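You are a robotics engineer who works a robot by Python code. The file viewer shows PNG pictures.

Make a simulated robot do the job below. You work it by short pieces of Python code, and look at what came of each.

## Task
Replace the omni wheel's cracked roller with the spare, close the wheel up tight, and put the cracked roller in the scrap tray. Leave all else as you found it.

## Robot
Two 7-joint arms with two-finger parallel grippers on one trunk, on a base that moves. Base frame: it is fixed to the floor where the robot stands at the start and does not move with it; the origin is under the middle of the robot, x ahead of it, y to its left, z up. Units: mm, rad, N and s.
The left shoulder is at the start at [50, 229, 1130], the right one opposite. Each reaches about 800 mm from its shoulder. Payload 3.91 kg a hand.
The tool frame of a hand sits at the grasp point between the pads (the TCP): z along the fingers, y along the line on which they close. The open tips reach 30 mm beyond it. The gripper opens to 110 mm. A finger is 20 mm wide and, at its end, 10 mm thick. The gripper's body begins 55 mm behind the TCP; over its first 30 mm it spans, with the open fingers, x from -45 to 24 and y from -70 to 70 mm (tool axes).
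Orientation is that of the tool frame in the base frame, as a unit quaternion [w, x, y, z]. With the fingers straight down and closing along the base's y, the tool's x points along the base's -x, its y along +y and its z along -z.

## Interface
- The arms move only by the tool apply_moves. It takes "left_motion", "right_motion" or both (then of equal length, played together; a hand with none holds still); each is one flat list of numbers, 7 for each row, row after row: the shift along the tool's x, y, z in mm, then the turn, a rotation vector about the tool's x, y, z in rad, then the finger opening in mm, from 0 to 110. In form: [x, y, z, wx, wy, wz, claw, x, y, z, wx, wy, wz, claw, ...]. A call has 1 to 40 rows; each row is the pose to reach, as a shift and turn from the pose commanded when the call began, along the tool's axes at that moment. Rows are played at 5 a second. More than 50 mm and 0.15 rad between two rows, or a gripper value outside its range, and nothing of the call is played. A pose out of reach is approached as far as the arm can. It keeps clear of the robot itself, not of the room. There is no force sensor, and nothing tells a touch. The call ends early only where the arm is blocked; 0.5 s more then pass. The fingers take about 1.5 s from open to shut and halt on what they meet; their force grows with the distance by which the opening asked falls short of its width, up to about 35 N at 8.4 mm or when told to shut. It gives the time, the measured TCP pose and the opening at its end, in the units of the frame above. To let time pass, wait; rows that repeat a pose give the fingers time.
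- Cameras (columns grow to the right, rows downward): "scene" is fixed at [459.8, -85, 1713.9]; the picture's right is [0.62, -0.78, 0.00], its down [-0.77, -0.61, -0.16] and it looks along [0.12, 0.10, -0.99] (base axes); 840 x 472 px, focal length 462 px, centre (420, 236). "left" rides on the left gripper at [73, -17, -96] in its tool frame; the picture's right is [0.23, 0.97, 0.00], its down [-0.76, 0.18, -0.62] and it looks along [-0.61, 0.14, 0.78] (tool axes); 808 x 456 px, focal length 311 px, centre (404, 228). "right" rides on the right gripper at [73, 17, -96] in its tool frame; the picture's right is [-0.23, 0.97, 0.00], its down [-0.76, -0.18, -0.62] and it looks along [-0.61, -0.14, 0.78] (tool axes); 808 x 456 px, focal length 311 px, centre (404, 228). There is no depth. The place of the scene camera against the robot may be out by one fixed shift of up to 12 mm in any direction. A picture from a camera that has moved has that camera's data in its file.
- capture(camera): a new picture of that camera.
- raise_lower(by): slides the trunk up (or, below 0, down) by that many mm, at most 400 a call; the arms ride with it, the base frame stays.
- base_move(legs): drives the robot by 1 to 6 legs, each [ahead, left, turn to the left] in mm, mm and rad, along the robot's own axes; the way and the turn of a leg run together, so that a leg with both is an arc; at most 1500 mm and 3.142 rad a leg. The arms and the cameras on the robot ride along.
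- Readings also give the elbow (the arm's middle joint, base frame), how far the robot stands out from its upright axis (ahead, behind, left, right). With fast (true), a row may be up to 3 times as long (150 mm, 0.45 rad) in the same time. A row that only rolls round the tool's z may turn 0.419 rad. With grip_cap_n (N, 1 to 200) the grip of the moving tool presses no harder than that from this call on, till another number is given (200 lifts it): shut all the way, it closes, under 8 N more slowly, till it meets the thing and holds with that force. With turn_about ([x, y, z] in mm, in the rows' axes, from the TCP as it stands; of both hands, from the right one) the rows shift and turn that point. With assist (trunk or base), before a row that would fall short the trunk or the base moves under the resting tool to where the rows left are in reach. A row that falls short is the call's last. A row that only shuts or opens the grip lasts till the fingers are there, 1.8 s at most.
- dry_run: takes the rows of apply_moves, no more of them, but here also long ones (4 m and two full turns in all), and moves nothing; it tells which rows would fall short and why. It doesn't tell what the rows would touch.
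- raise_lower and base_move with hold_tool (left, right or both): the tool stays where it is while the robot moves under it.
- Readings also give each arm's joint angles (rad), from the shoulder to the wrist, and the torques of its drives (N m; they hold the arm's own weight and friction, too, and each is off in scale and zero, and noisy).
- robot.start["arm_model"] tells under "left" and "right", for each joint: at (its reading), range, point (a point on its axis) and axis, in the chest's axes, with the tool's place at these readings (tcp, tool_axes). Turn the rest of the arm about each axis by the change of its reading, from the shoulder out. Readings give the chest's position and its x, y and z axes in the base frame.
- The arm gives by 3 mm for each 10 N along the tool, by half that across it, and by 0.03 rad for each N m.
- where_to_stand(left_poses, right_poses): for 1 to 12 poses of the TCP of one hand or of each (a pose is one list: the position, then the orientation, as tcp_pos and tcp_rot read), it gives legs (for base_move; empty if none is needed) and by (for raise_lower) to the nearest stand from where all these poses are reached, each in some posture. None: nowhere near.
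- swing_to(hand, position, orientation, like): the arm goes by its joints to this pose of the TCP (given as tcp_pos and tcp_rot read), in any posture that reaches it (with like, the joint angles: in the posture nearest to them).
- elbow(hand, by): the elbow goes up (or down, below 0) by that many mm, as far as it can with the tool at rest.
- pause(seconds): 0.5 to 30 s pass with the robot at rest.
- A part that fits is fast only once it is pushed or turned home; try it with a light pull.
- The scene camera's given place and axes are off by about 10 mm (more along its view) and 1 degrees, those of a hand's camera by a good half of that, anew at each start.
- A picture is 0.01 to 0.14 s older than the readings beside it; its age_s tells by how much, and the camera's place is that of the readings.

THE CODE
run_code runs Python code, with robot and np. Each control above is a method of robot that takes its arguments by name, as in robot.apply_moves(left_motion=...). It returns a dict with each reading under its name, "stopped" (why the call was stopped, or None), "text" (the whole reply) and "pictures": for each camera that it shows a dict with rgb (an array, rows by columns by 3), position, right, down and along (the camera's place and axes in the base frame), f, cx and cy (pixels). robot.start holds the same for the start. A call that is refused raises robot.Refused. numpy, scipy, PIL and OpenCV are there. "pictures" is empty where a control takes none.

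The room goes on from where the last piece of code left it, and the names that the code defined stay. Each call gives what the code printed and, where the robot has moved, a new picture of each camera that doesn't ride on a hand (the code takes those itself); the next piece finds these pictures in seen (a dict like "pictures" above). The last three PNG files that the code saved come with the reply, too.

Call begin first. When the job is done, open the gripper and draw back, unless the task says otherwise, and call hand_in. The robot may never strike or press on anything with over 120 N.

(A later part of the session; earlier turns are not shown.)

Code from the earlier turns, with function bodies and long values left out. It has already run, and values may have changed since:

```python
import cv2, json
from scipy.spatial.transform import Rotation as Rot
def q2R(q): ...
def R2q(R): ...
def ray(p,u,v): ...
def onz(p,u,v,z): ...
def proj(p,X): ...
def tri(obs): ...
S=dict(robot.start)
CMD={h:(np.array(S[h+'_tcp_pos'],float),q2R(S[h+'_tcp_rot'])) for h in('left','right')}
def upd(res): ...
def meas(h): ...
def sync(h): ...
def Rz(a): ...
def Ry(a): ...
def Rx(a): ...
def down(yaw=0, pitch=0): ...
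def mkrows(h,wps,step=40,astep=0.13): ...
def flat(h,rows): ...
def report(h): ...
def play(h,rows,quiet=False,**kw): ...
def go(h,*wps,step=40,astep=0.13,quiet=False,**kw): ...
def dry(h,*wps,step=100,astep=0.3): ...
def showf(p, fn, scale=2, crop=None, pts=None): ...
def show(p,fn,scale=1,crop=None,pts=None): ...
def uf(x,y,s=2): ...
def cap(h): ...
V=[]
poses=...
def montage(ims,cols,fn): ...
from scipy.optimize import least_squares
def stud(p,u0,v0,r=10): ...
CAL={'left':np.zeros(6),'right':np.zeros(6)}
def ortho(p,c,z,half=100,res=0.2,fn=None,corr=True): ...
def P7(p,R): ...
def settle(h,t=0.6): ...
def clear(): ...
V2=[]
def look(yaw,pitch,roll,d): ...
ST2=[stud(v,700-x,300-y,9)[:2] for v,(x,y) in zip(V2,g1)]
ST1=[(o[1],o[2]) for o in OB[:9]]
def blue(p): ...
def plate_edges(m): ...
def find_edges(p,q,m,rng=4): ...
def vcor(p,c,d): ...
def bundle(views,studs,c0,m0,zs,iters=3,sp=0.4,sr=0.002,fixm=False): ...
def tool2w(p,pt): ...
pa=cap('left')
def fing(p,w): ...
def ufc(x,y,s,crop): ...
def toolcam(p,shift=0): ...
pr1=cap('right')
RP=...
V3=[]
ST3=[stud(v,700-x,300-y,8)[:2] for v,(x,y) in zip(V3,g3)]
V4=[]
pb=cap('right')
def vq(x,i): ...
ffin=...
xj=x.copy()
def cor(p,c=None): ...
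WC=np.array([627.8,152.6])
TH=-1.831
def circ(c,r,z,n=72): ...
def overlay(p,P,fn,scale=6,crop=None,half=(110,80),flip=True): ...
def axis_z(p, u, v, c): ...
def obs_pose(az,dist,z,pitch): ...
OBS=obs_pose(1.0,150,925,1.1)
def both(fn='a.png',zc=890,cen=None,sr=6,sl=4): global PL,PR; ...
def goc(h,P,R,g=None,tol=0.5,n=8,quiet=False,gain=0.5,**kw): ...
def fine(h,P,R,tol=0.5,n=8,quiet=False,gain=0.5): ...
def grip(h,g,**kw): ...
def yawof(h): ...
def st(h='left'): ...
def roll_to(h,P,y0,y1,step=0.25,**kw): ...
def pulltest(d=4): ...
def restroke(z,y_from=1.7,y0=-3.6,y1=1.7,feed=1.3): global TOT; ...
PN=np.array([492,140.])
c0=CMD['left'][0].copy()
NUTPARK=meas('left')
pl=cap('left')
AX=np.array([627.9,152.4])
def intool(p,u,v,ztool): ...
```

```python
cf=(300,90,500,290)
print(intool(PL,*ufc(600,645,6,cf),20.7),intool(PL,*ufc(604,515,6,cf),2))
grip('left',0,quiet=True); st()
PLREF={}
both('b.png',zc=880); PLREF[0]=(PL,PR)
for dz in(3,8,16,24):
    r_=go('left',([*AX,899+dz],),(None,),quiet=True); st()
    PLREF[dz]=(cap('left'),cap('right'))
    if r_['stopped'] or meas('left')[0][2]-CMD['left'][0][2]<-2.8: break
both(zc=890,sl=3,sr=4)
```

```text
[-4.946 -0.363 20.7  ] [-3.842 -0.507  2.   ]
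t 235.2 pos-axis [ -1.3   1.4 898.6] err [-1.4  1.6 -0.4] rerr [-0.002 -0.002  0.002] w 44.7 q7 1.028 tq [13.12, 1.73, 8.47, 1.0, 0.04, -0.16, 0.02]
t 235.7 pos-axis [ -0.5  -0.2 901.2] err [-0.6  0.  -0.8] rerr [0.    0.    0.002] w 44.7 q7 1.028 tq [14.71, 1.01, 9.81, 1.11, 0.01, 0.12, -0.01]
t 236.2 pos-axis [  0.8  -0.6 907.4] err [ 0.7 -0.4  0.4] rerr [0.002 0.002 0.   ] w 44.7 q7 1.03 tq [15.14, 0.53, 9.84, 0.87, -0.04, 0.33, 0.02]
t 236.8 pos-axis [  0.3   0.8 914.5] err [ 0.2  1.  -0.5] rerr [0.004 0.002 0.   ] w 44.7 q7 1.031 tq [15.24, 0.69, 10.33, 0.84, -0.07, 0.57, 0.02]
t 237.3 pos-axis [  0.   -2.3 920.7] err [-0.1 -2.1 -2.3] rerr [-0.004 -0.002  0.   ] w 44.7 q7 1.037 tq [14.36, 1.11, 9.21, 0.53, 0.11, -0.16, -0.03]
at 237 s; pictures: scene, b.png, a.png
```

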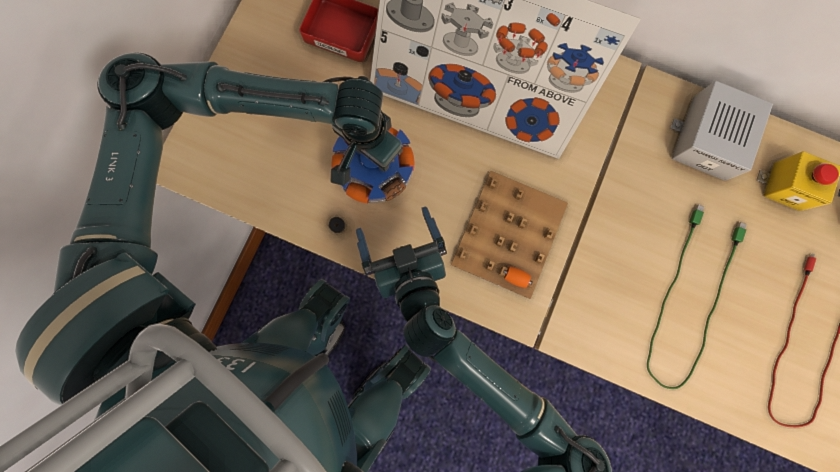

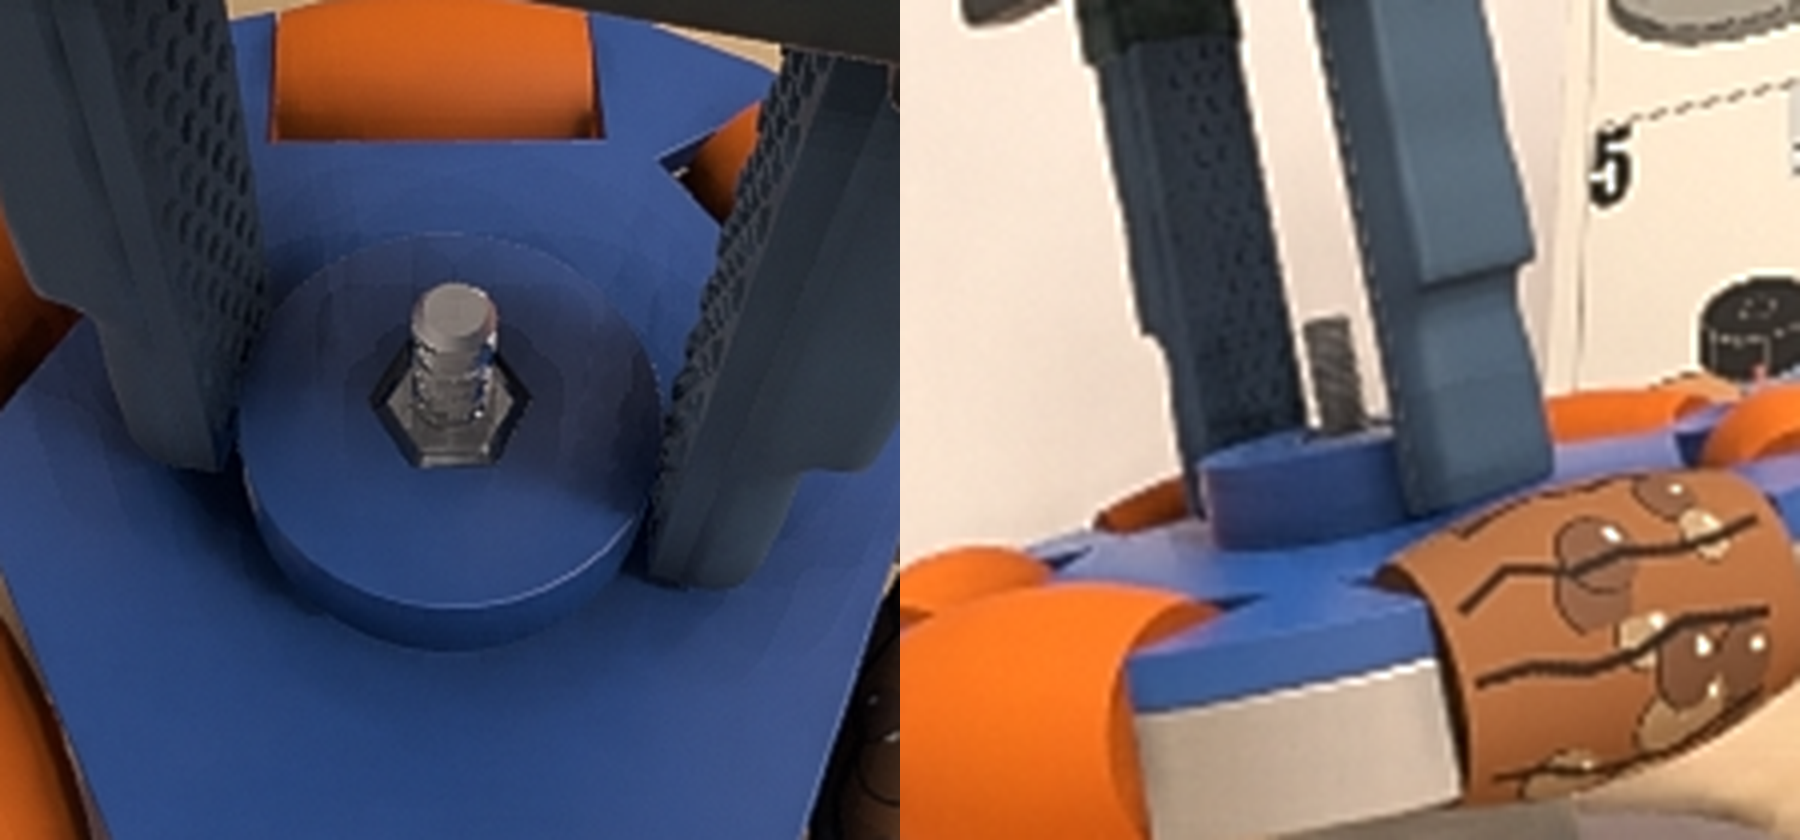

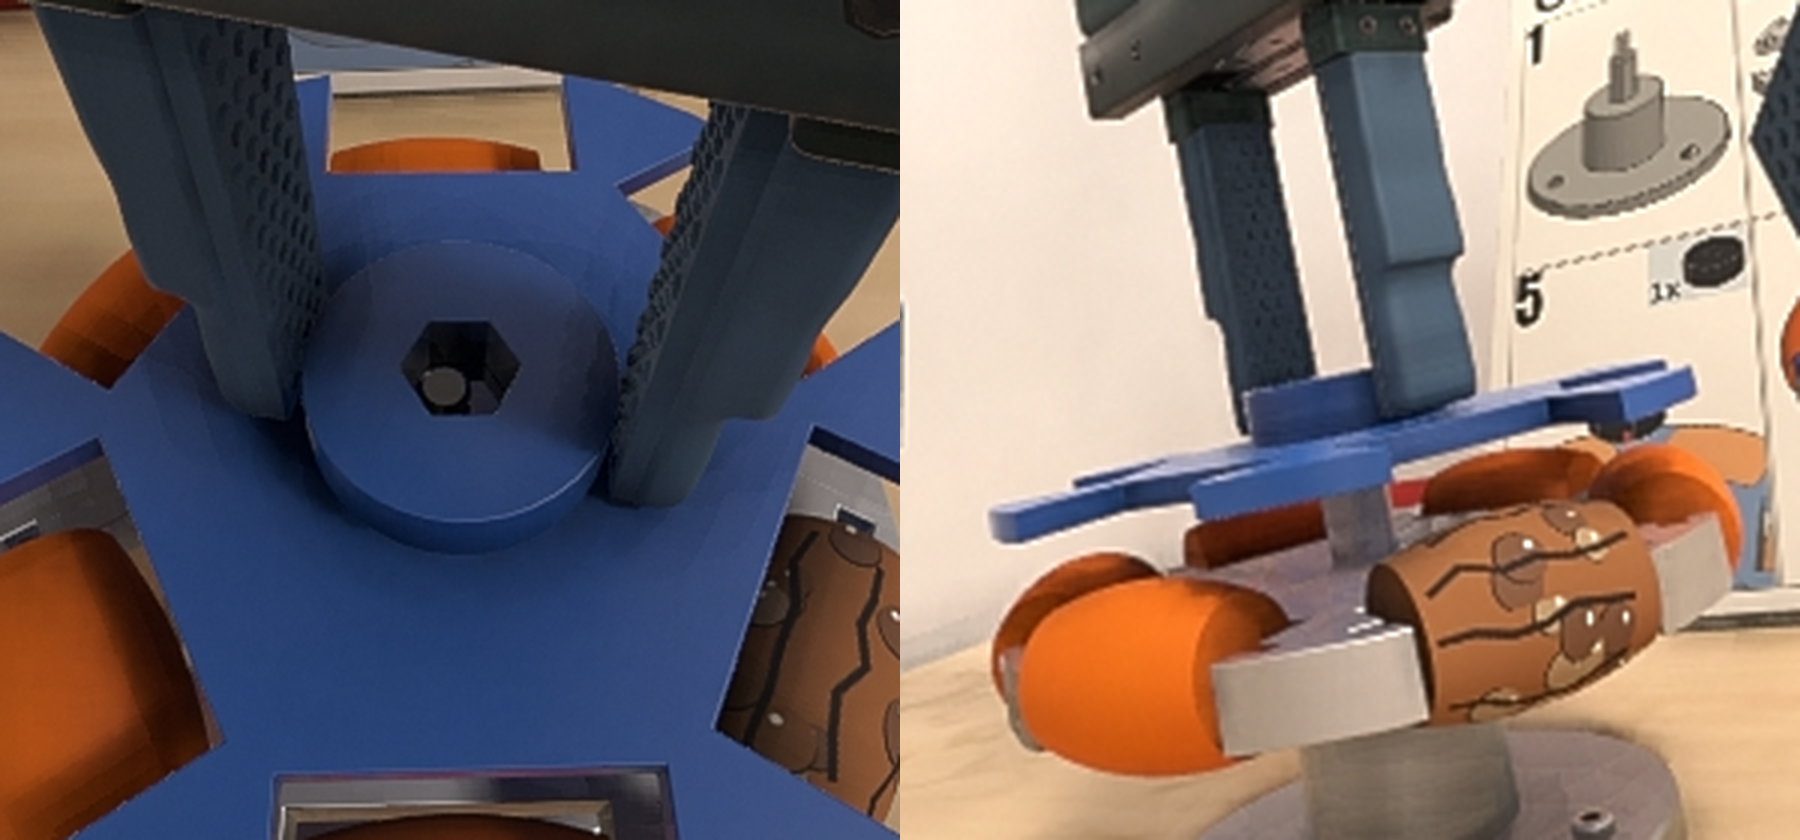

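```python
print(intool(PLREF[0][0],*ufc(175,735,6,cf),26.2))
for dz in(32,40):
    go('left',([*AX,899+dz],),(None,),quiet=True); st()
    PLREF[dz]=(cap('left'),cap('right'))
both('b.png',zc=895,sl=3,sr=4)
go('left',([*AX,975],),step=20)
go('left',([655,240,985],down(0,0)),step=25); print(clear())
go('left',([665,305,985],down(0,0)),step=25); print(clear(),S['left_elbow'])
pr=cap('right'); showf(pr,'a.png')
```

```text
[ 6.82  28.909 26.2  ]
t 237.8 pos-axis [ -0.3  -1.7 931.4] err [-0.4 -1.5  0.4] rerr [-0.004 -0.002  0.   ] w 44.7 q7 1.037 tq [14.14, 1.91, 9.13, 0.89, 0.1, -0.17, 0.02]
t 238.4 pos-axis [  1.6  -3.1 939.7] err [ 1.5 -2.9  0.7] rerr [-0.004 -0.002  0.   ] w 44.7 q7 1.04 tq [13.95, 2.02, 9.22, 0.97, 0.07, -0.14, 0.06]
left t 239.2 pos [629.  151.8 974.7] err [ 1.1 -0.6 -0.3] rerr [-0.002 -0.002  0.   ] w 44.7 q [1.452, 0.75, -1.375, 1.803, 1.511, -1.698, 1.045]
left t 240.4 pos [655.1 239.6 986.8] err [ 0.1 -0.4  1.8] rerr [-0.004 -0.002  0.   ] w 44.7 q [1.485, 0.902, -1.367, 1.681, 1.534, -1.709, 0.775]
87
left t 241.4 pos [665.1 306.7 986.2] err [0.1 1.7 1.2] rerr [-0.004 -0.002  0.   ] w 44.7 q [1.471, 1.0, -1.346, 1.583, 1.52, -1.71, 0.579]
59 [406.6, 452.8, 1134.4]
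at 241 s; pictures: scene, b.png, a.png
```

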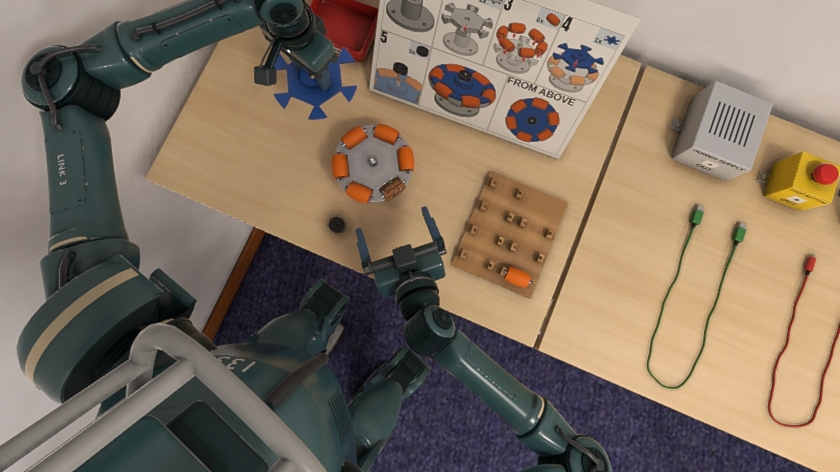

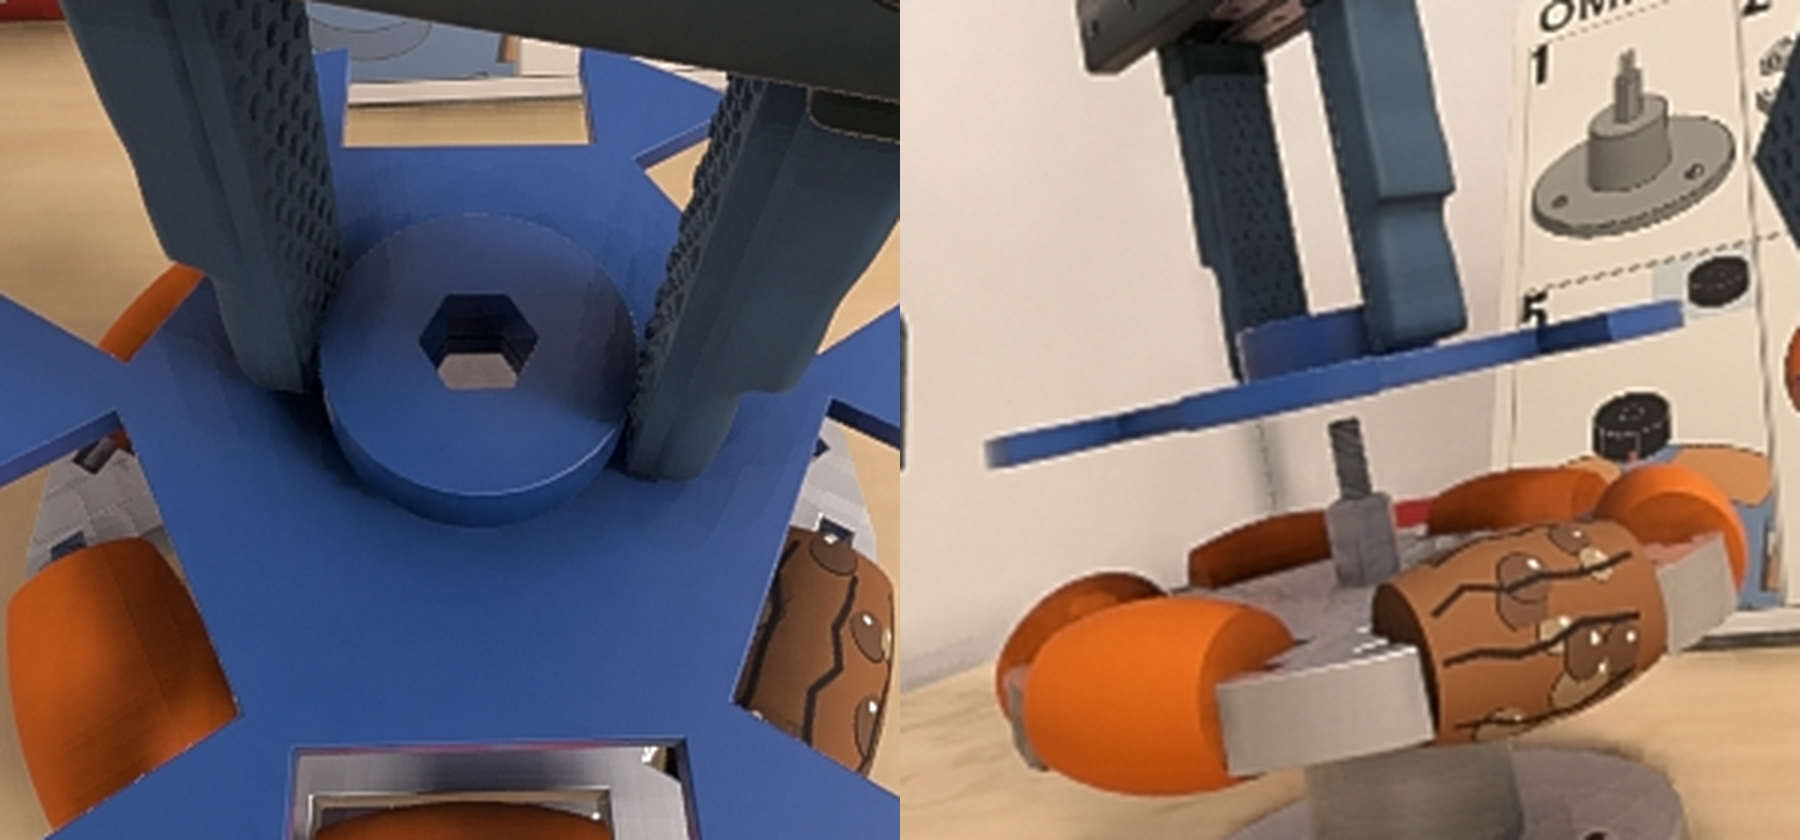

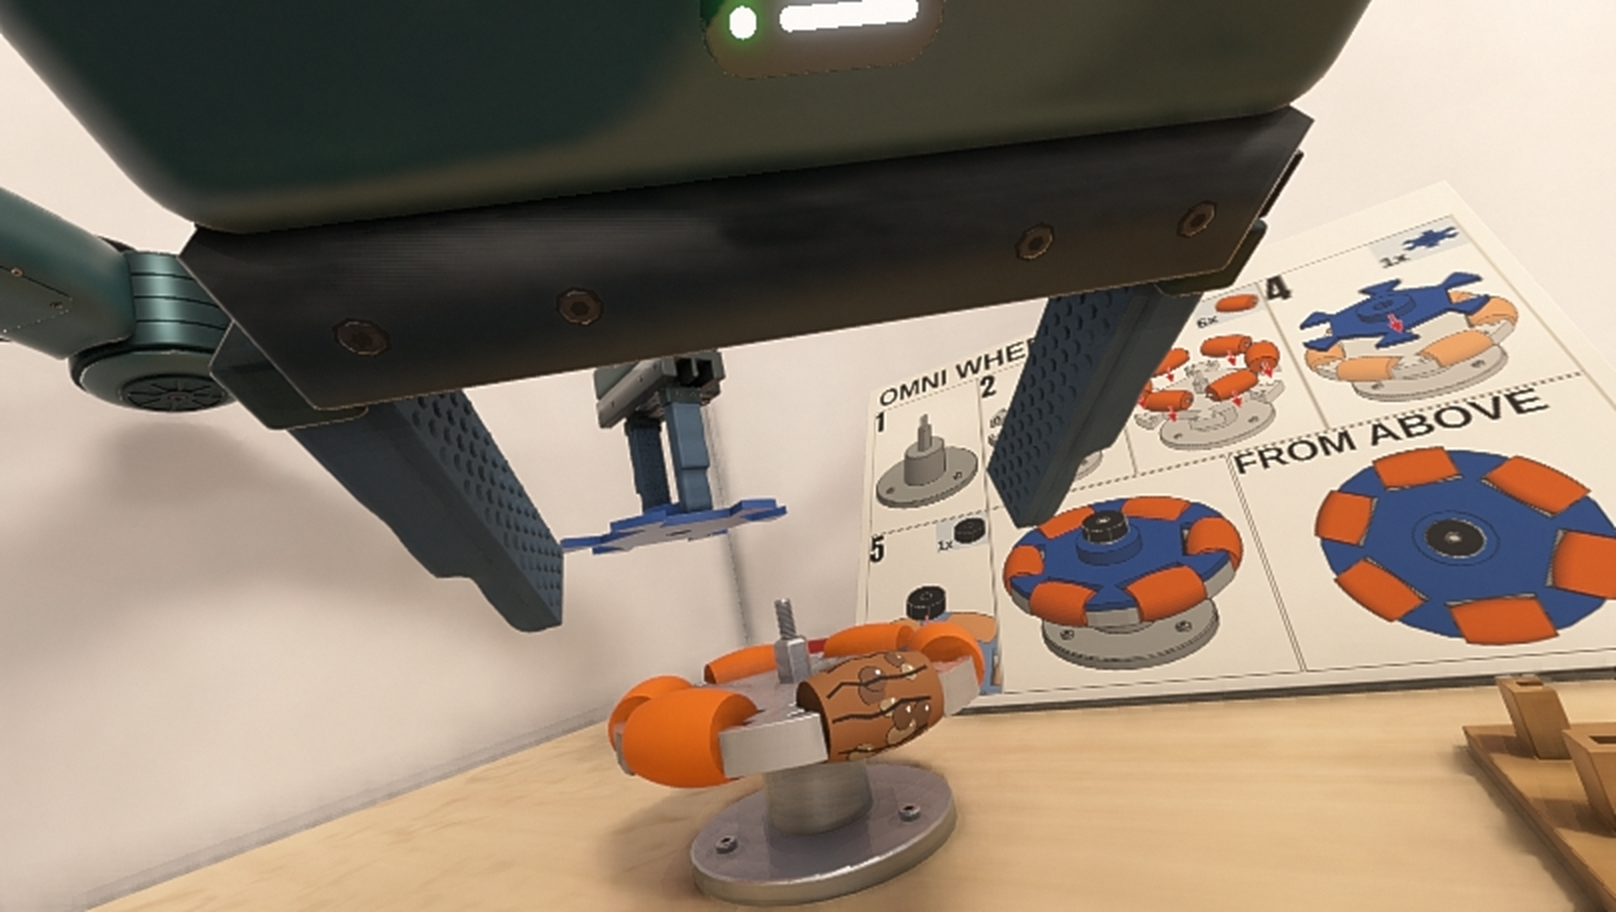

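```python
MOUNT={}
for h,vs in(('left',V2+V),('right',V3+V4)):
    t=np.array([p['tR'].T@(p['position']-p['tp']) for p in vs]); Rm=np.array([p['tR'].T@np.array([p['right'],p['down'],p['along']]).T for p in vs])
    print(h,np.median(t,0),t.std(0)); U,_,Vt=np.linalg.svd(np.median(Rm,0)); MOUNT[h]=(np.median(t,0),U@Vt)
def nom(h):
    t,R=MOUNT[h]; return dict(position=t,right=R[:,0],down=R[:,1],along=R[:,2],f=310.9,cx=404.,cy=228.,h=h)
def tcam(h): return cor(nom(h))
def intool(h,u,v,z): return onz(tcam(h),u,v,z)
def cap(h):
    p=dict(robot.capture(camera=h)['pictures'][h]); p['h']=h; p['w']=S[h+'_gripper_width']
    t,Rm=MOUNT[h]; Rc=np.array([p['right'],p['down'],p['along']]).T; U,_,Vt=np.linalg.svd(Rc); R=U@Vt@Rm.T
    p['tR']=R; p['tp']=np.array(p['position'])-R@t; p['cmd']=(CMD[h][0].copy(),CMD[h][1].copy())
    return p
print(intool('left',*ufc(175,735,6,cf),26.2),intool('left',*ufc(600,645,6,cf),19.3),intool('left',*ufc(604,515,6,cf),2))
print(pa['tR'].T@(pa['position']-pa['tp']),pb['tR'].T@(pb['position']-pb['tp']))
er=np.array([np.cos(TH),np.sin(TH)]); et=np.array([-np.sin(TH),np.cos(TH)])
RC=WC+er*64
print(RC)
go('right',([560,30,985],down(0.5,0.5)),([*RC,950],down(TH+np.pi/2)),astep=0.14)
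settle('right'); W1=cap('right')
go('right',([*RC,950],down(TH)),astep=0.14)
settle('right'); W2=cap('right')
showf(W1,'a.png',5,(270,0,570,230)); showf(W2,'b.png',5,(270,0,570,230))
```

```text
left [ 71.945 -16.7   -96.446] [1.057 0.782 0.94 ]
right [ 72.609  16.734 -95.053] [0.852 0.622 0.864]
[ 9.261 29.432 26.2  ] [-1.578  0.37  19.3  ] [-1.098  0.345  2.   ]
[ 72.644 -17.045 -96.9  ] [ 73.203  15.758 -94.535]
[611.334  90.754]
right t 244.5 pos [612.5  90.5 950.5] err [ 1.2 -0.3  0.5] rerr [-0.008  0.001 -0.005] w 109.6 q [1.374, -0.152, -1.335, 1.211, -1.85, 1.751, -1.564]
right t 247.9 pos [609.6  91.4 951.9] err [-1.7  0.6  1.9] rerr [-0.007  0.002 -0.006] w 109.6 q [1.382, -0.148, -1.349, 1.218, -1.834, 1.74, 0.014]
at 248 s; pictures: scene, a.png, b.png
```

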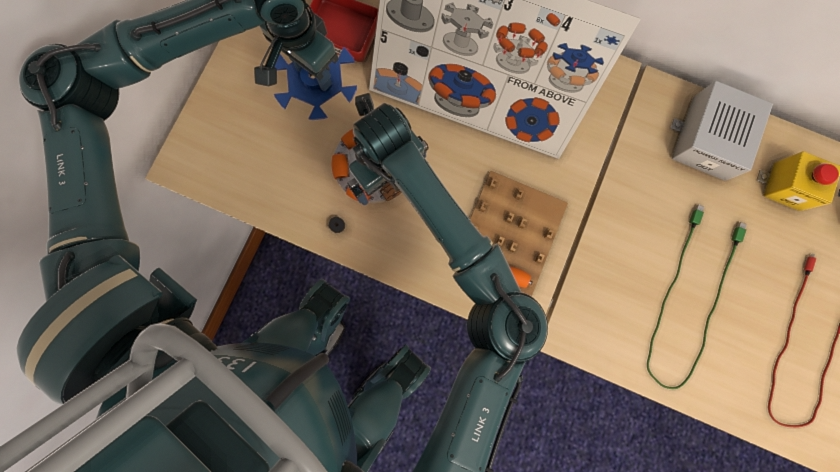

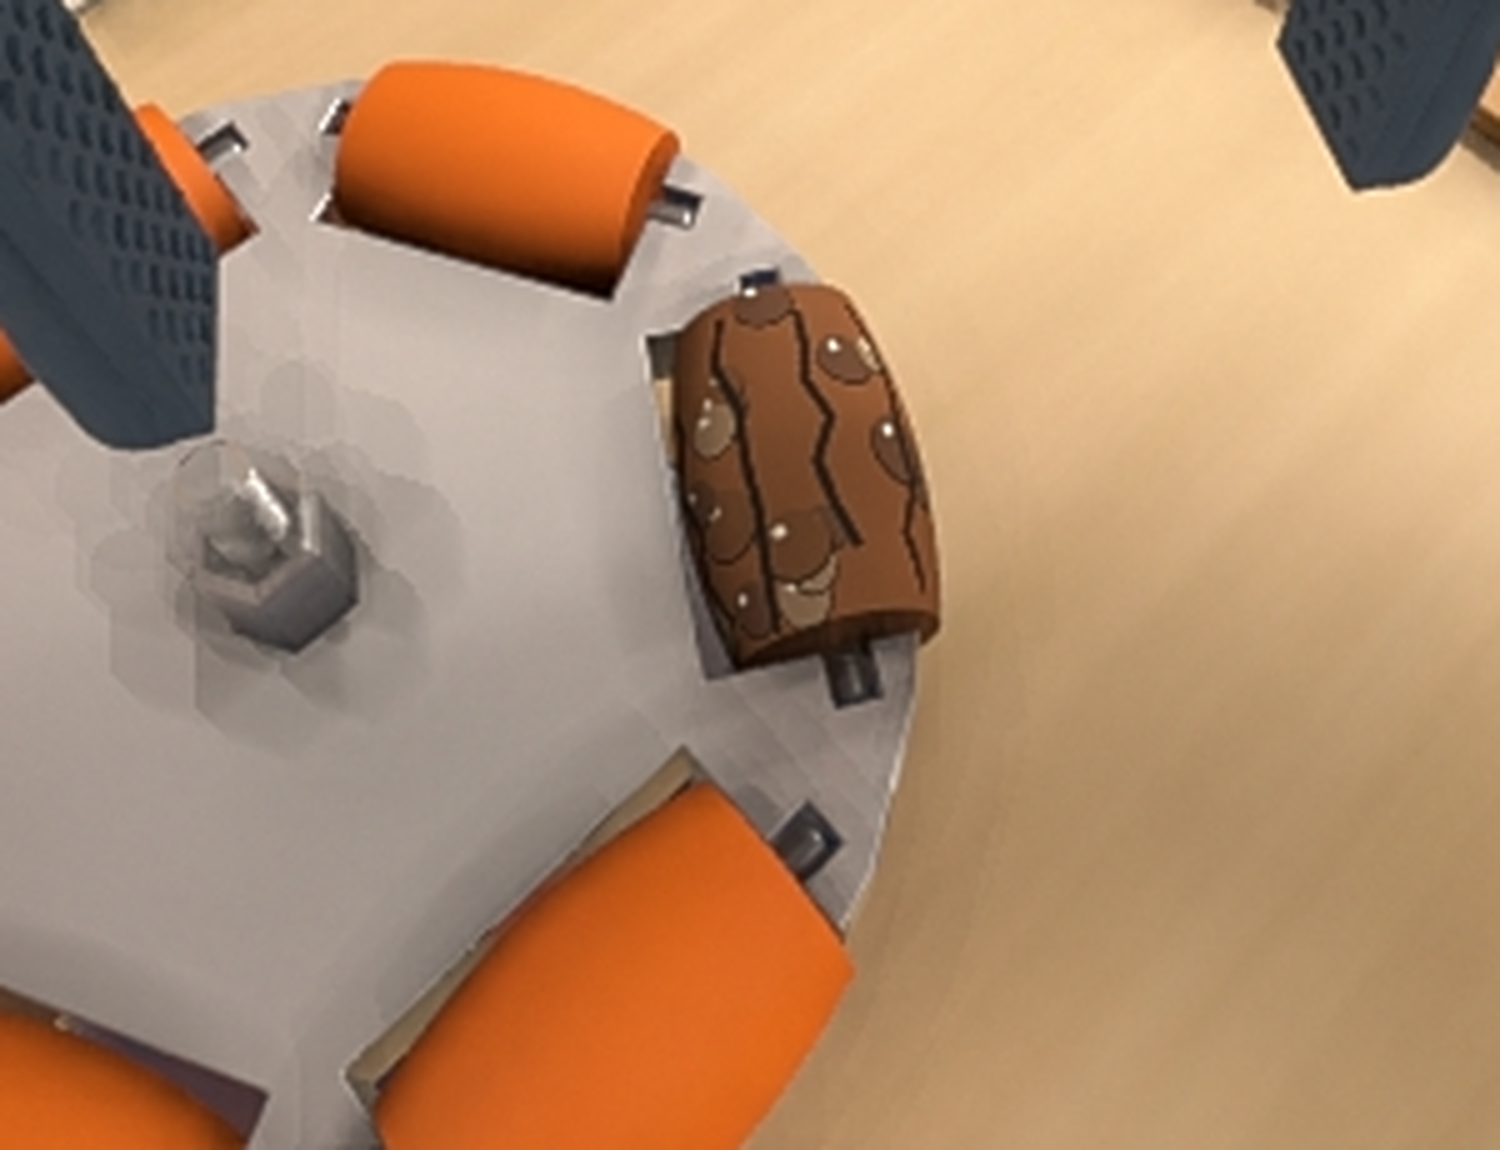

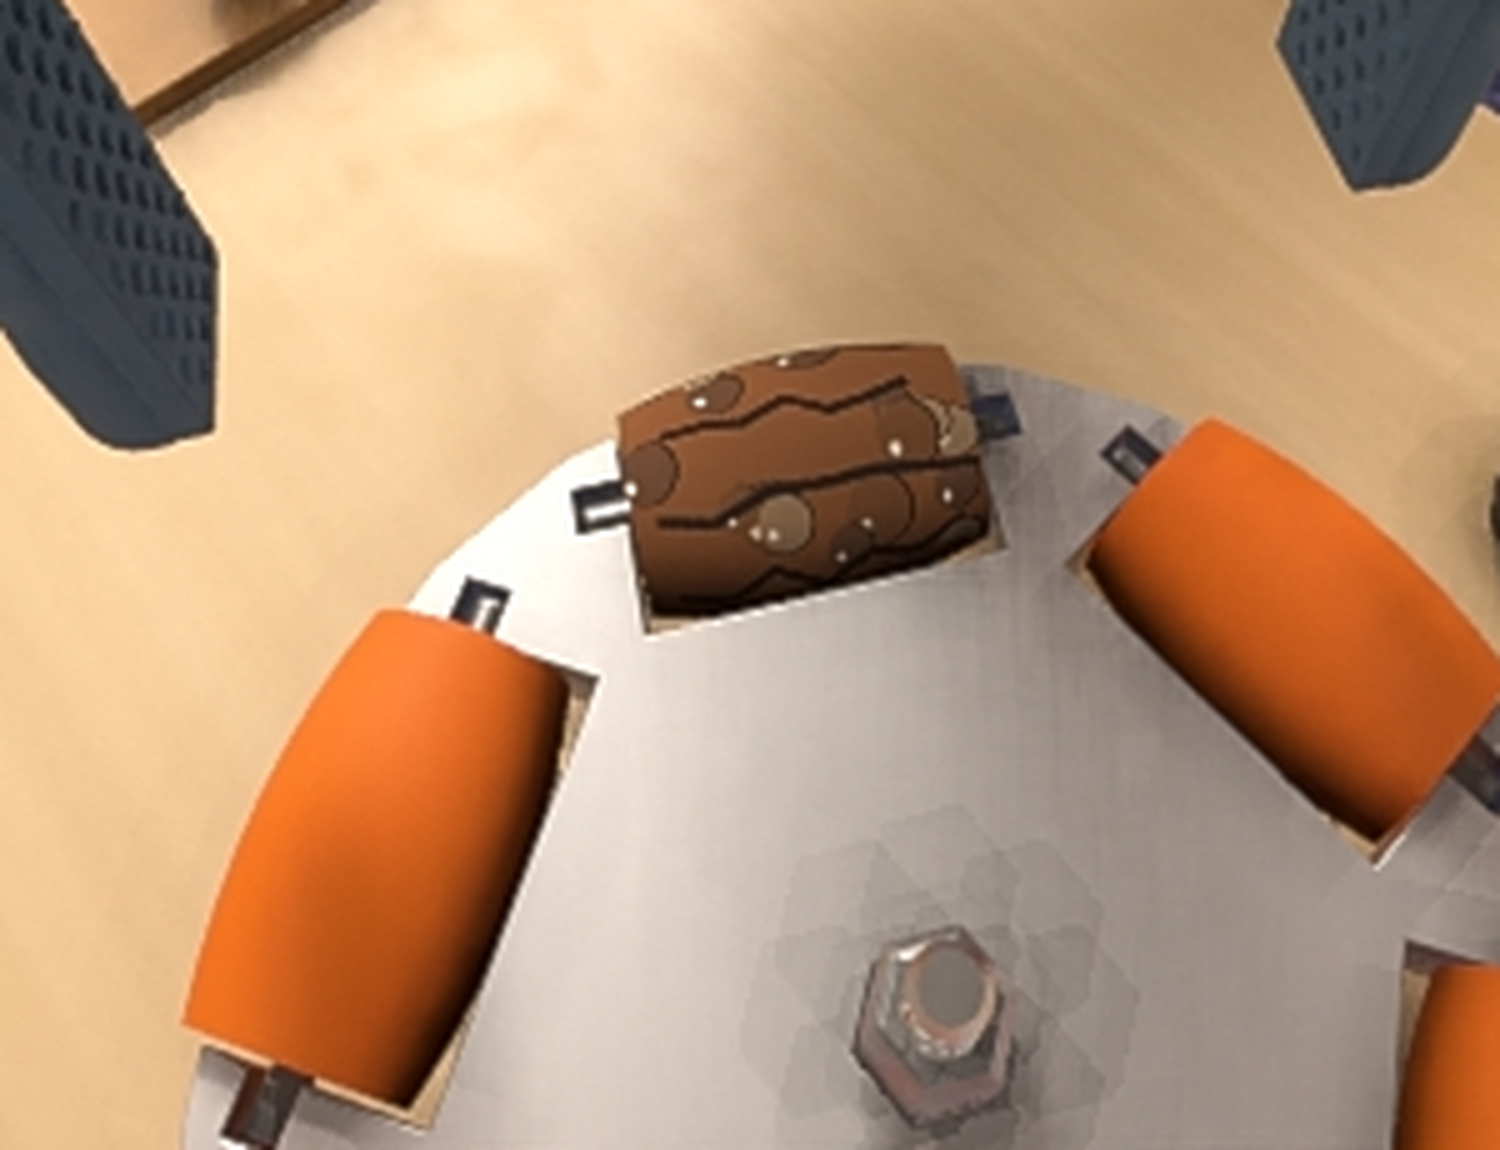

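```python
def mk(t,right,down_,along):
    U,_,Vt=np.linalg.svd(np.array([right,down_,along]).T); return np.array(t),U@Vt
print(MOUNT['left'][1],MOUNT['right'][1])
MOUNT['left']=(np.array([72.7,-16.8,-95.8]),MOUNT['left'][1]); MOUNT['right']=(np.array([72.7,16.8,-95.8]),MOUNT['right'][1])
def fixpose(p):
    t,Rm=MOUNT[p['h']]; Rc=np.array([p['right'],p['down'],p['along']]).T; U,_,Vt=np.linalg.svd(Rc); R=U@Vt@Rm.T
    p['tR']=R; p['tp']=np.array(p['position'])-R@t
for p in V+V2+V3+V4+[pa,pb,pr1,W1,W2]: fixpose(p)
print('cam-derived minus commanded'); print(np.array([p['tp']-P for p,(P,R) in zip(V3,RP)]).T); print(np.array([p['tp']-P for p,(P,R) in zip(V,poses)]).T)
views=V2+V3+V; studs=ST2+ST3+ST1
x=np.r_[xj,np.zeros(6*len(V))]
E=[find_edges(p,vq(x,i),x[12:18],4) for i,p in enumerate(views)]
E=[(np.array([e[0] for e in ee]),np.array([e[1] for e in ee]),np.array([e[2] for e in ee])) for ee in E]
def f(x):
    P=plate_edges(x[12:18])[0]; r=[]
    for i,p in enumerate(views):
        q=vq(x,i); idx,uv,nn=E[i]
        r.append(((proj(q,P[idx])-uv)*nn).sum(1)/1.0)
        r.append((proj(q,[x[12],x[13],x[18]])-studs[i])/0.3)
    d=x[27:].reshape(-1,6)
    r+=[ffin(x).ravel()/0.5,d[:,:3].ravel()/0.7,d[:,3:].ravel()/0.002,x[:3]/6,x[3:6]/0.012,x[6:9]/6,x[9:12]/0.012,x[22:25]/0.7,x[25:27]/0.01]
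    return np.concatenate(r)
s=least_squares(f,x,loss='soft_l1',x_scale='jac',max_nfev=15); x=s.x
sd=np.sqrt(np.diag(np.linalg.inv(s.jac.T@s.jac)))
print(s.cost); print(x[:27]); print(sd[:27]); print(ffin(x).T); print(x[27:].reshape(-1,6).std(0)); xk=x.copy()
```

```text
[[ 0.227 -0.762 -0.607]
 [ 0.974  0.178  0.142]
 [ 0.    -0.623  0.782]] [[-0.226 -0.761 -0.608]
 [ 0.974 -0.178 -0.14 ]
 [-0.001 -0.624  0.782]]
cam-derived minus commanded
[[-1.843 -1.283  0.648 -1.04  -0.253  0.773 -0.567 -0.395  0.635 -0.736]
 [-1.555 -0.65   0.684 -2.714 -0.293 -0.877 -0.495 -0.383 -0.162 -1.262]
 [-1.232  0.121  0.945 -1.611  0.189  0.179  0.253  0.598  0.005  0.421]]
[[ 1.666  3.185  2.358  1.996  1.021  1.98   1.398  0.918  0.497]
 [-0.942 -0.354  0.607 -0.726  1.543  0.36   0.556  1.174  2.769]
 [-0.075  0.973 -0.109 -0.086 -0.026  0.022  1.971  1.502  1.659]]
199.19244477205484
[  2.765   7.242   4.326   0.011  -0.003  -0.014  -4.283   3.449 -12.841
   0.009   0.003   0.002 628.1   152.805 867.429  -1.831  47.578  22.658
 896.958   9.489   1.01   28.266   0.908   0.704   1.042   0.018   0.011]
[0.27  0.836 1.242 0.002 0.002 0.001 0.398 0.87  1.449 0.002 0.002 0.002
 0.227 0.223 1.025 0.002 0.219 0.107 1.02  0.1   0.184 1.225 0.373 0.383
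 0.529 0.004 0.006]
[[-0.621 -0.156  0.348  0.48  -0.168 -0.181  0.208  0.636  0.096 -0.333
   0.026 -0.383 -0.51   0.297]
 [-0.052  0.349 -0.348  0.288 -0.099 -0.164 -0.089 -1.65   0.175  0.228
  -0.067  0.079  1.069 -0.202]]
[0.521 0.594 0.415 0.    0.    0.   ]
at 248 s; pictures: none, as the robot has not moved
```

```python
CAL['left']=np.r_[xk[:6],xk[25]]; CAL['right']=np.r_[xk[6:12],xk[26]]
def ortho2(p,c,z,yaw,hw=45,hh=30,res=0.1,grid=10):
    # right = e1 (angle yaw-90deg), up = e2 (angle yaw)
    q=cor(p); e2=np.array([np.cos(yaw),np.sin(yaw)]); e1=np.array([e2[1],-e2[0]])
    a=(np.arange(int(2*hw/res))+.5)*res-hw; b=hh-(np.arange(int(2*hh/res))+.5)*res
    A,B=np.meshgrid(a,b); XY=np.array(c)+A[...,None]*e1+B[...,None]*e2
    P=np.concatenate([XY,np.full(A.shape+(1,),z)],-1).reshape(-1,3)
    uv=proj(q,P).reshape(A.shape+(2,)).astype(np.float32)-.5
    im=cv2.remap(p['rgb'],uv[...,0],uv[...,1],cv2.INTER_CUBIC).copy()
    if grid:
        for i in np.arange(-100,101,grid):
            for j in np.arange(-100,101,grid):
                cv2.drawMarker(im,(int((i+hw)/res),int((hh-j)/res)),(0,255,0) if (i or j) else (255,0,255),cv2.MARKER_CROSS,7,1)
    return im
WR=np.array([627.2,152.1]); RC=WR+er*64
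montage([ortho2(W1,RC,861.4,TH),ortho2(W2,RC,861.4,TH)],2,'a.png')
# spare: triangulate pin ends
m2=lambda x,y,i:(600-(x-800*(i%2))/2,260-(y-520*(i//2))/2)
print(tri([(cor(V4[0]),*m2(320,253,0)),(cor(V4[1]),*m2(1161,303,1)),(cor(V4[2]),*m2(459,762,2)),(cor(V4[3]),*m2(1100,731,3))]))
print(tri([(cor(V4[0]),*m2(475,222,0)),(cor(V4[2]),*m2(264,802,2)),(cor(V4[3]),*m2(1284,694,3))]))
print(tri([(cor(V4[0]),*m2(522,301,0)),(cor(V4[1]),*m2(1198,118,1)),(cor(V4[2]),*m2(228,756,2)),(cor(V4[3]),*m2(1337,789,3))]))
```

```text
(array([ 623.783, -172.666,  827.821]), [array([0.1, 0.1]), array([-0.1,  1. ]), array([-1.3, -0.4]), array([-0.5, -0.5])])
(array([ 638.468, -229.204,  829.195]), [array([-0.6,  0.7]), array([-0.2,  0.1]), array([ 0.6, -0.7])])
(array([ 616.806, -248.131,  807.802]), [array([-0.5, -0.2]), array([0.2, 0.8]), array([-1.1, -0.3]), array([ 0.1, -0.3])])
at 248 s; pictures: a.png
```

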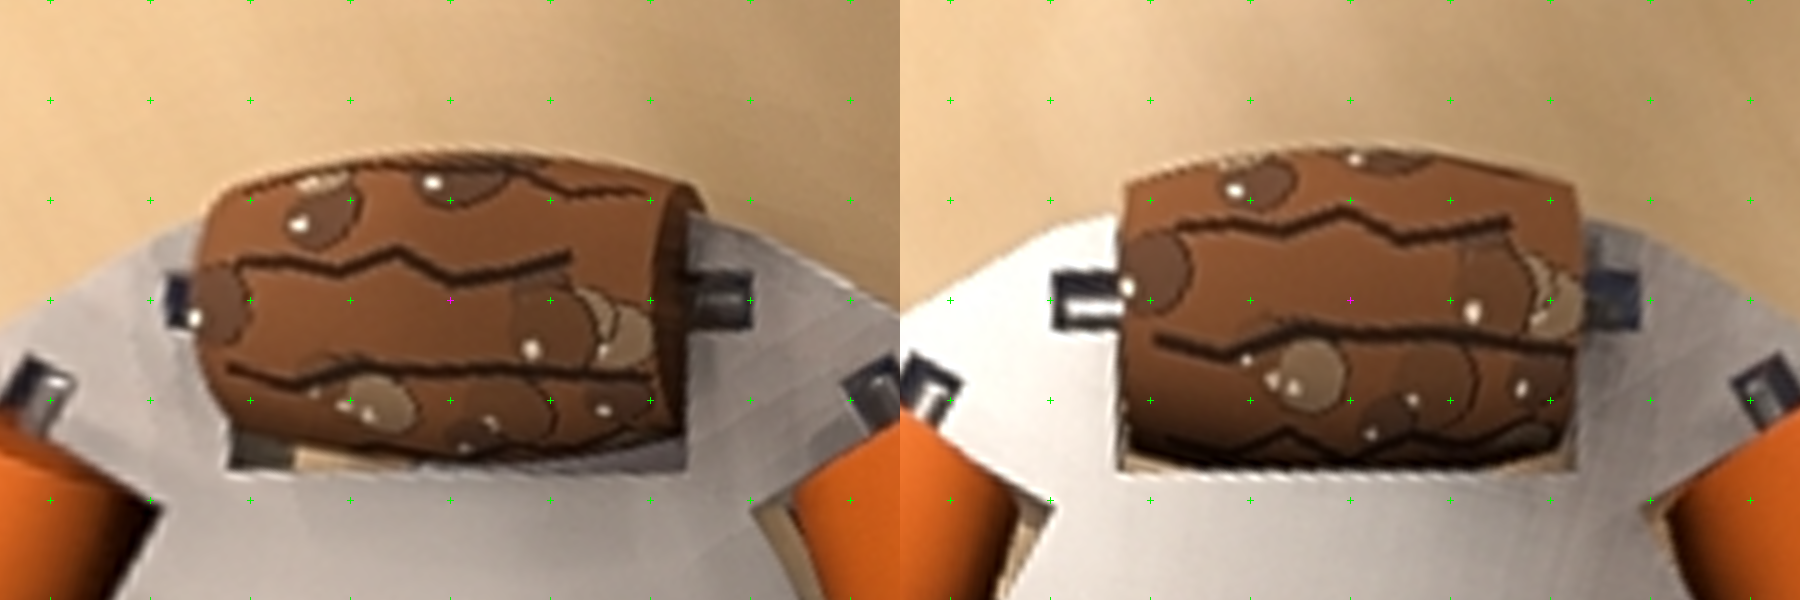

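```python
def orthoT(p,zt,hw=45,hh=30,res=0.1,grid=10,c=(0,0)):
    # plane at tool z=zt; up = -x tool, right = -y tool
    q=tcam(p['h'])
    a=(np.arange(int(2*hw/res))+.5)*res-hw; b=hh-(np.arange(int(2*hh/res))+.5)*res
    A,B=np.meshgrid(a,b); P=np.stack([c[0]-B,c[1]-A,np.full(A.shape,zt)],-1).reshape(-1,3)
    uv=proj(q,P).reshape(A.shape+(2,)).astype(np.float32)-.5
    im=cv2.remap(p['rgb'],uv[...,0],uv[...,1],cv2.INTER_CUBIC).copy()
    if grid:
        for i in np.arange(-100,101,grid):
            for j in np.arange(-100,101,grid):
                cv2.drawMarker(im,(int((i+hw)/res),int((hh-j)/res)),(0,255,0) if (i or j) else (255,0,255),cv2.MARKER_CROSS,7,1)
    return im
def rs(h='right'):
    p=cap(h); print('t',S['time_s'],'cmd',CMD[h][0].round(1),'read',(meas(h)[0]-CMD[h][0]).round(1),'cam',(p['tp']-CMD[h][0]).round(1),'rerr',Rot.from_matrix(p['tR']@CMD[h][1].T).as_rotvec().round(3),'w',S[h+'_gripper_width'],'tq',S[h+'_joint torques']); return p
go('right',([*RC,935],down(TH),58),(None,),quiet=True)
go('right',([*RC,910],),(None,),quiet=True); pA=rs()
montage([orthoT(pA,910-861.6),ortho2(V4[0],(621,-162),830,0.255,90,60,0.2)],2,'a.png')
showf(pA,'b.png',5,(270,60,570,280))
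```

```text
t 249.9 cmd [610.7  90.3 910. ] read [-4.8  0.8  1.5] cam [-4.7  0.7  0.5] rerr [-0.006  0.005 -0.003] w 58.0 tq [14.03, -2.33, 5.14, 2.35, -0.14, -0.04, 0.11]
at 250 s; pictures: scene, a.png, b.png
```

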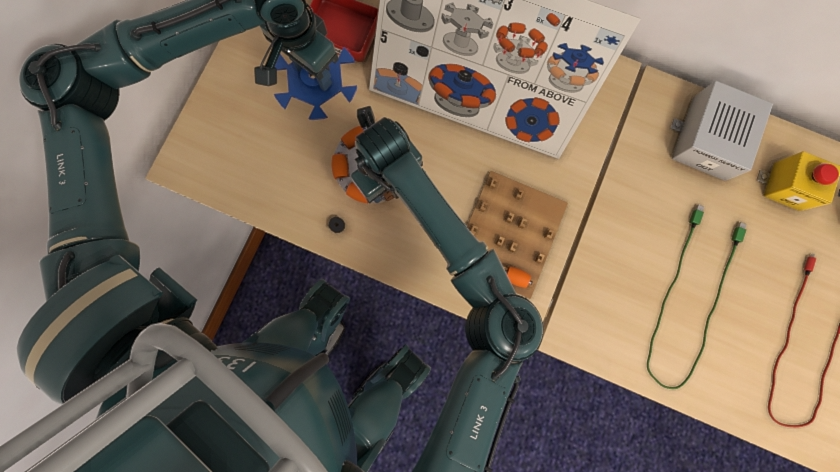

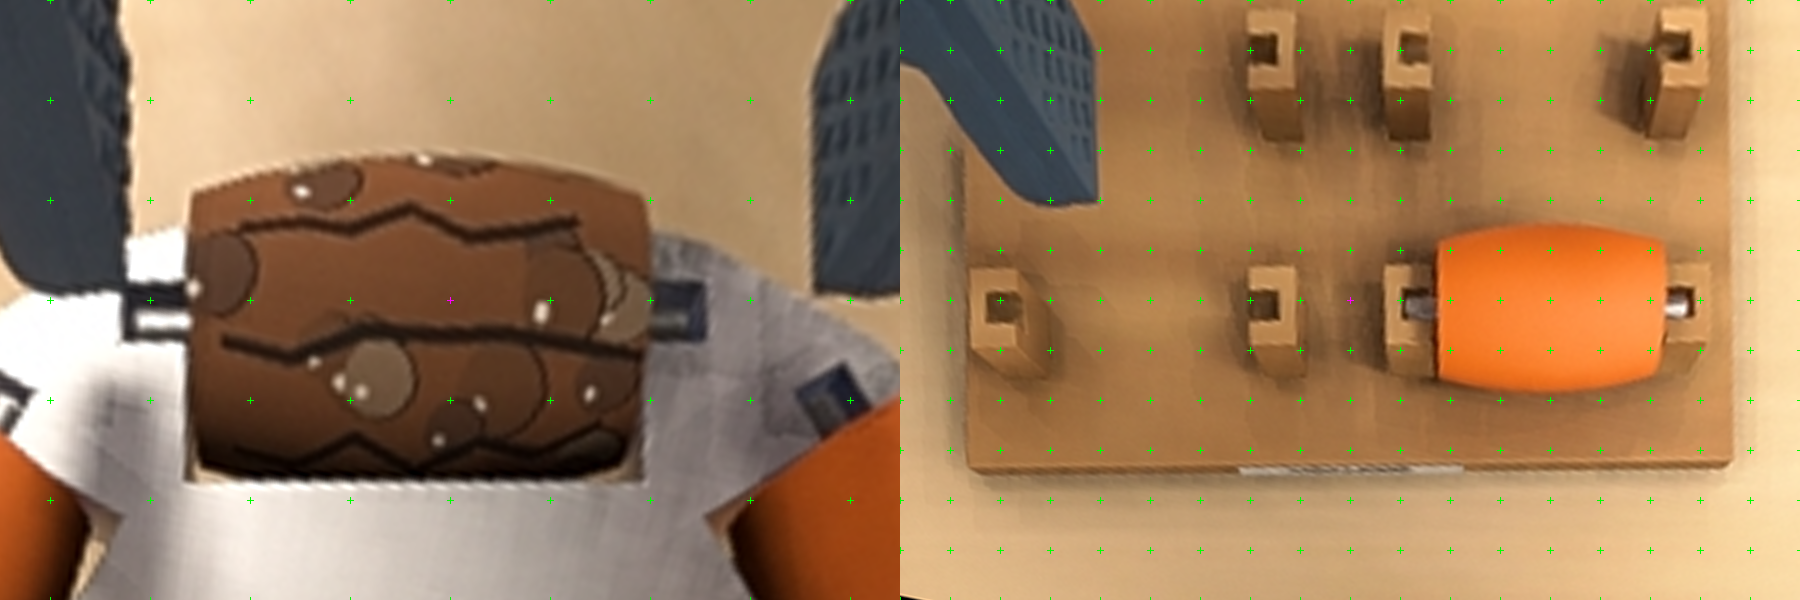

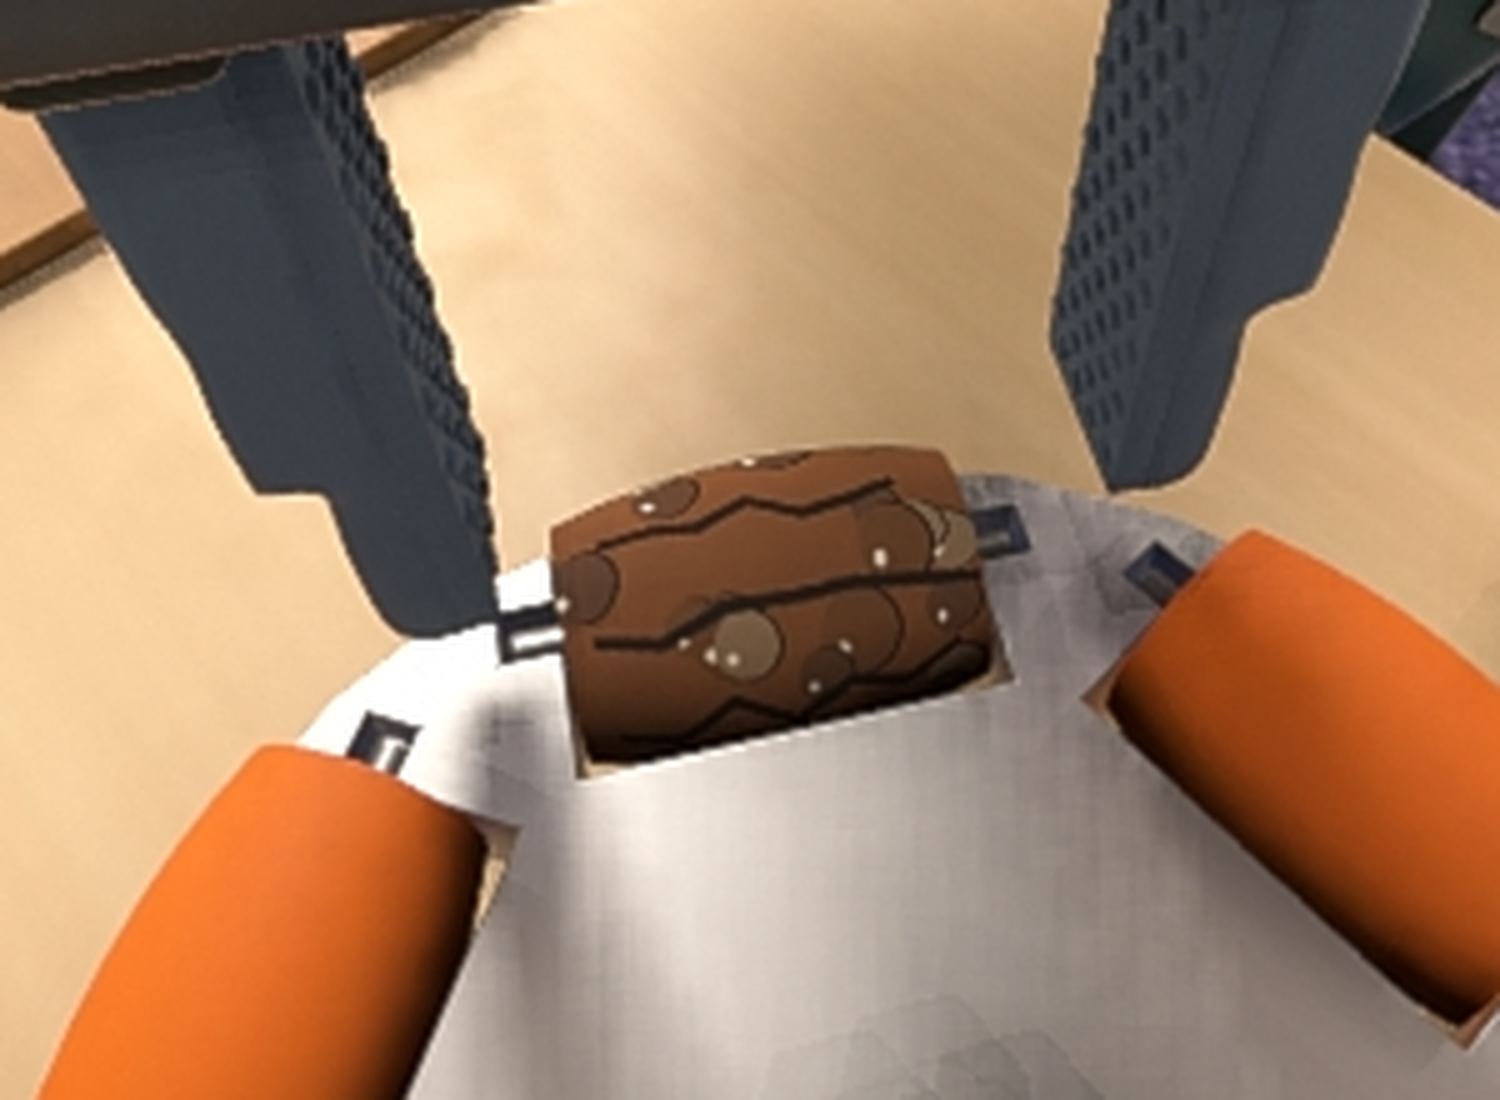

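```python
def tmove(h,dx=0,dy=0,dz=0,dyaw=0,g=None,step=10,**kw):
    p,R=CMD[h]; return go(h,(p+R@np.array([dx,dy,dz]),Rz(dyaw)@R,g),(None,),quiet=True,step=step,**kw)
tmove('right',1.0,3.4,0); pA=rs()
tmove('right',0,0,12); pB=rs()
montage([orthoT(pA,pA['tp'][2]-861.6),orthoT(pB,pB['tp'][2]-861.6)],2,'a.png')
```

```text
t 250.6 cmd [614.3  90.3 910. ] read [-3.1 -0.6  2.2] cam [-1.6 -1.7  1.9] rerr [-0.004  0.003 -0.003] w 58.0 tq [14.03, -2.43, 4.91, 1.84, -0.17, -0.03, 0.03]
t 251.4 cmd [614.3  90.3 898. ] read [-1.4 -0.7  0.8] cam [-2.  -1.1 -1.3] rerr [-0.004  0.001 -0.001] w 58.0 tq [13.83, -3.09, 4.8, 2.35, -0.11, -0.03, 0.09]
at 251 s; pictures: scene, a.png
```

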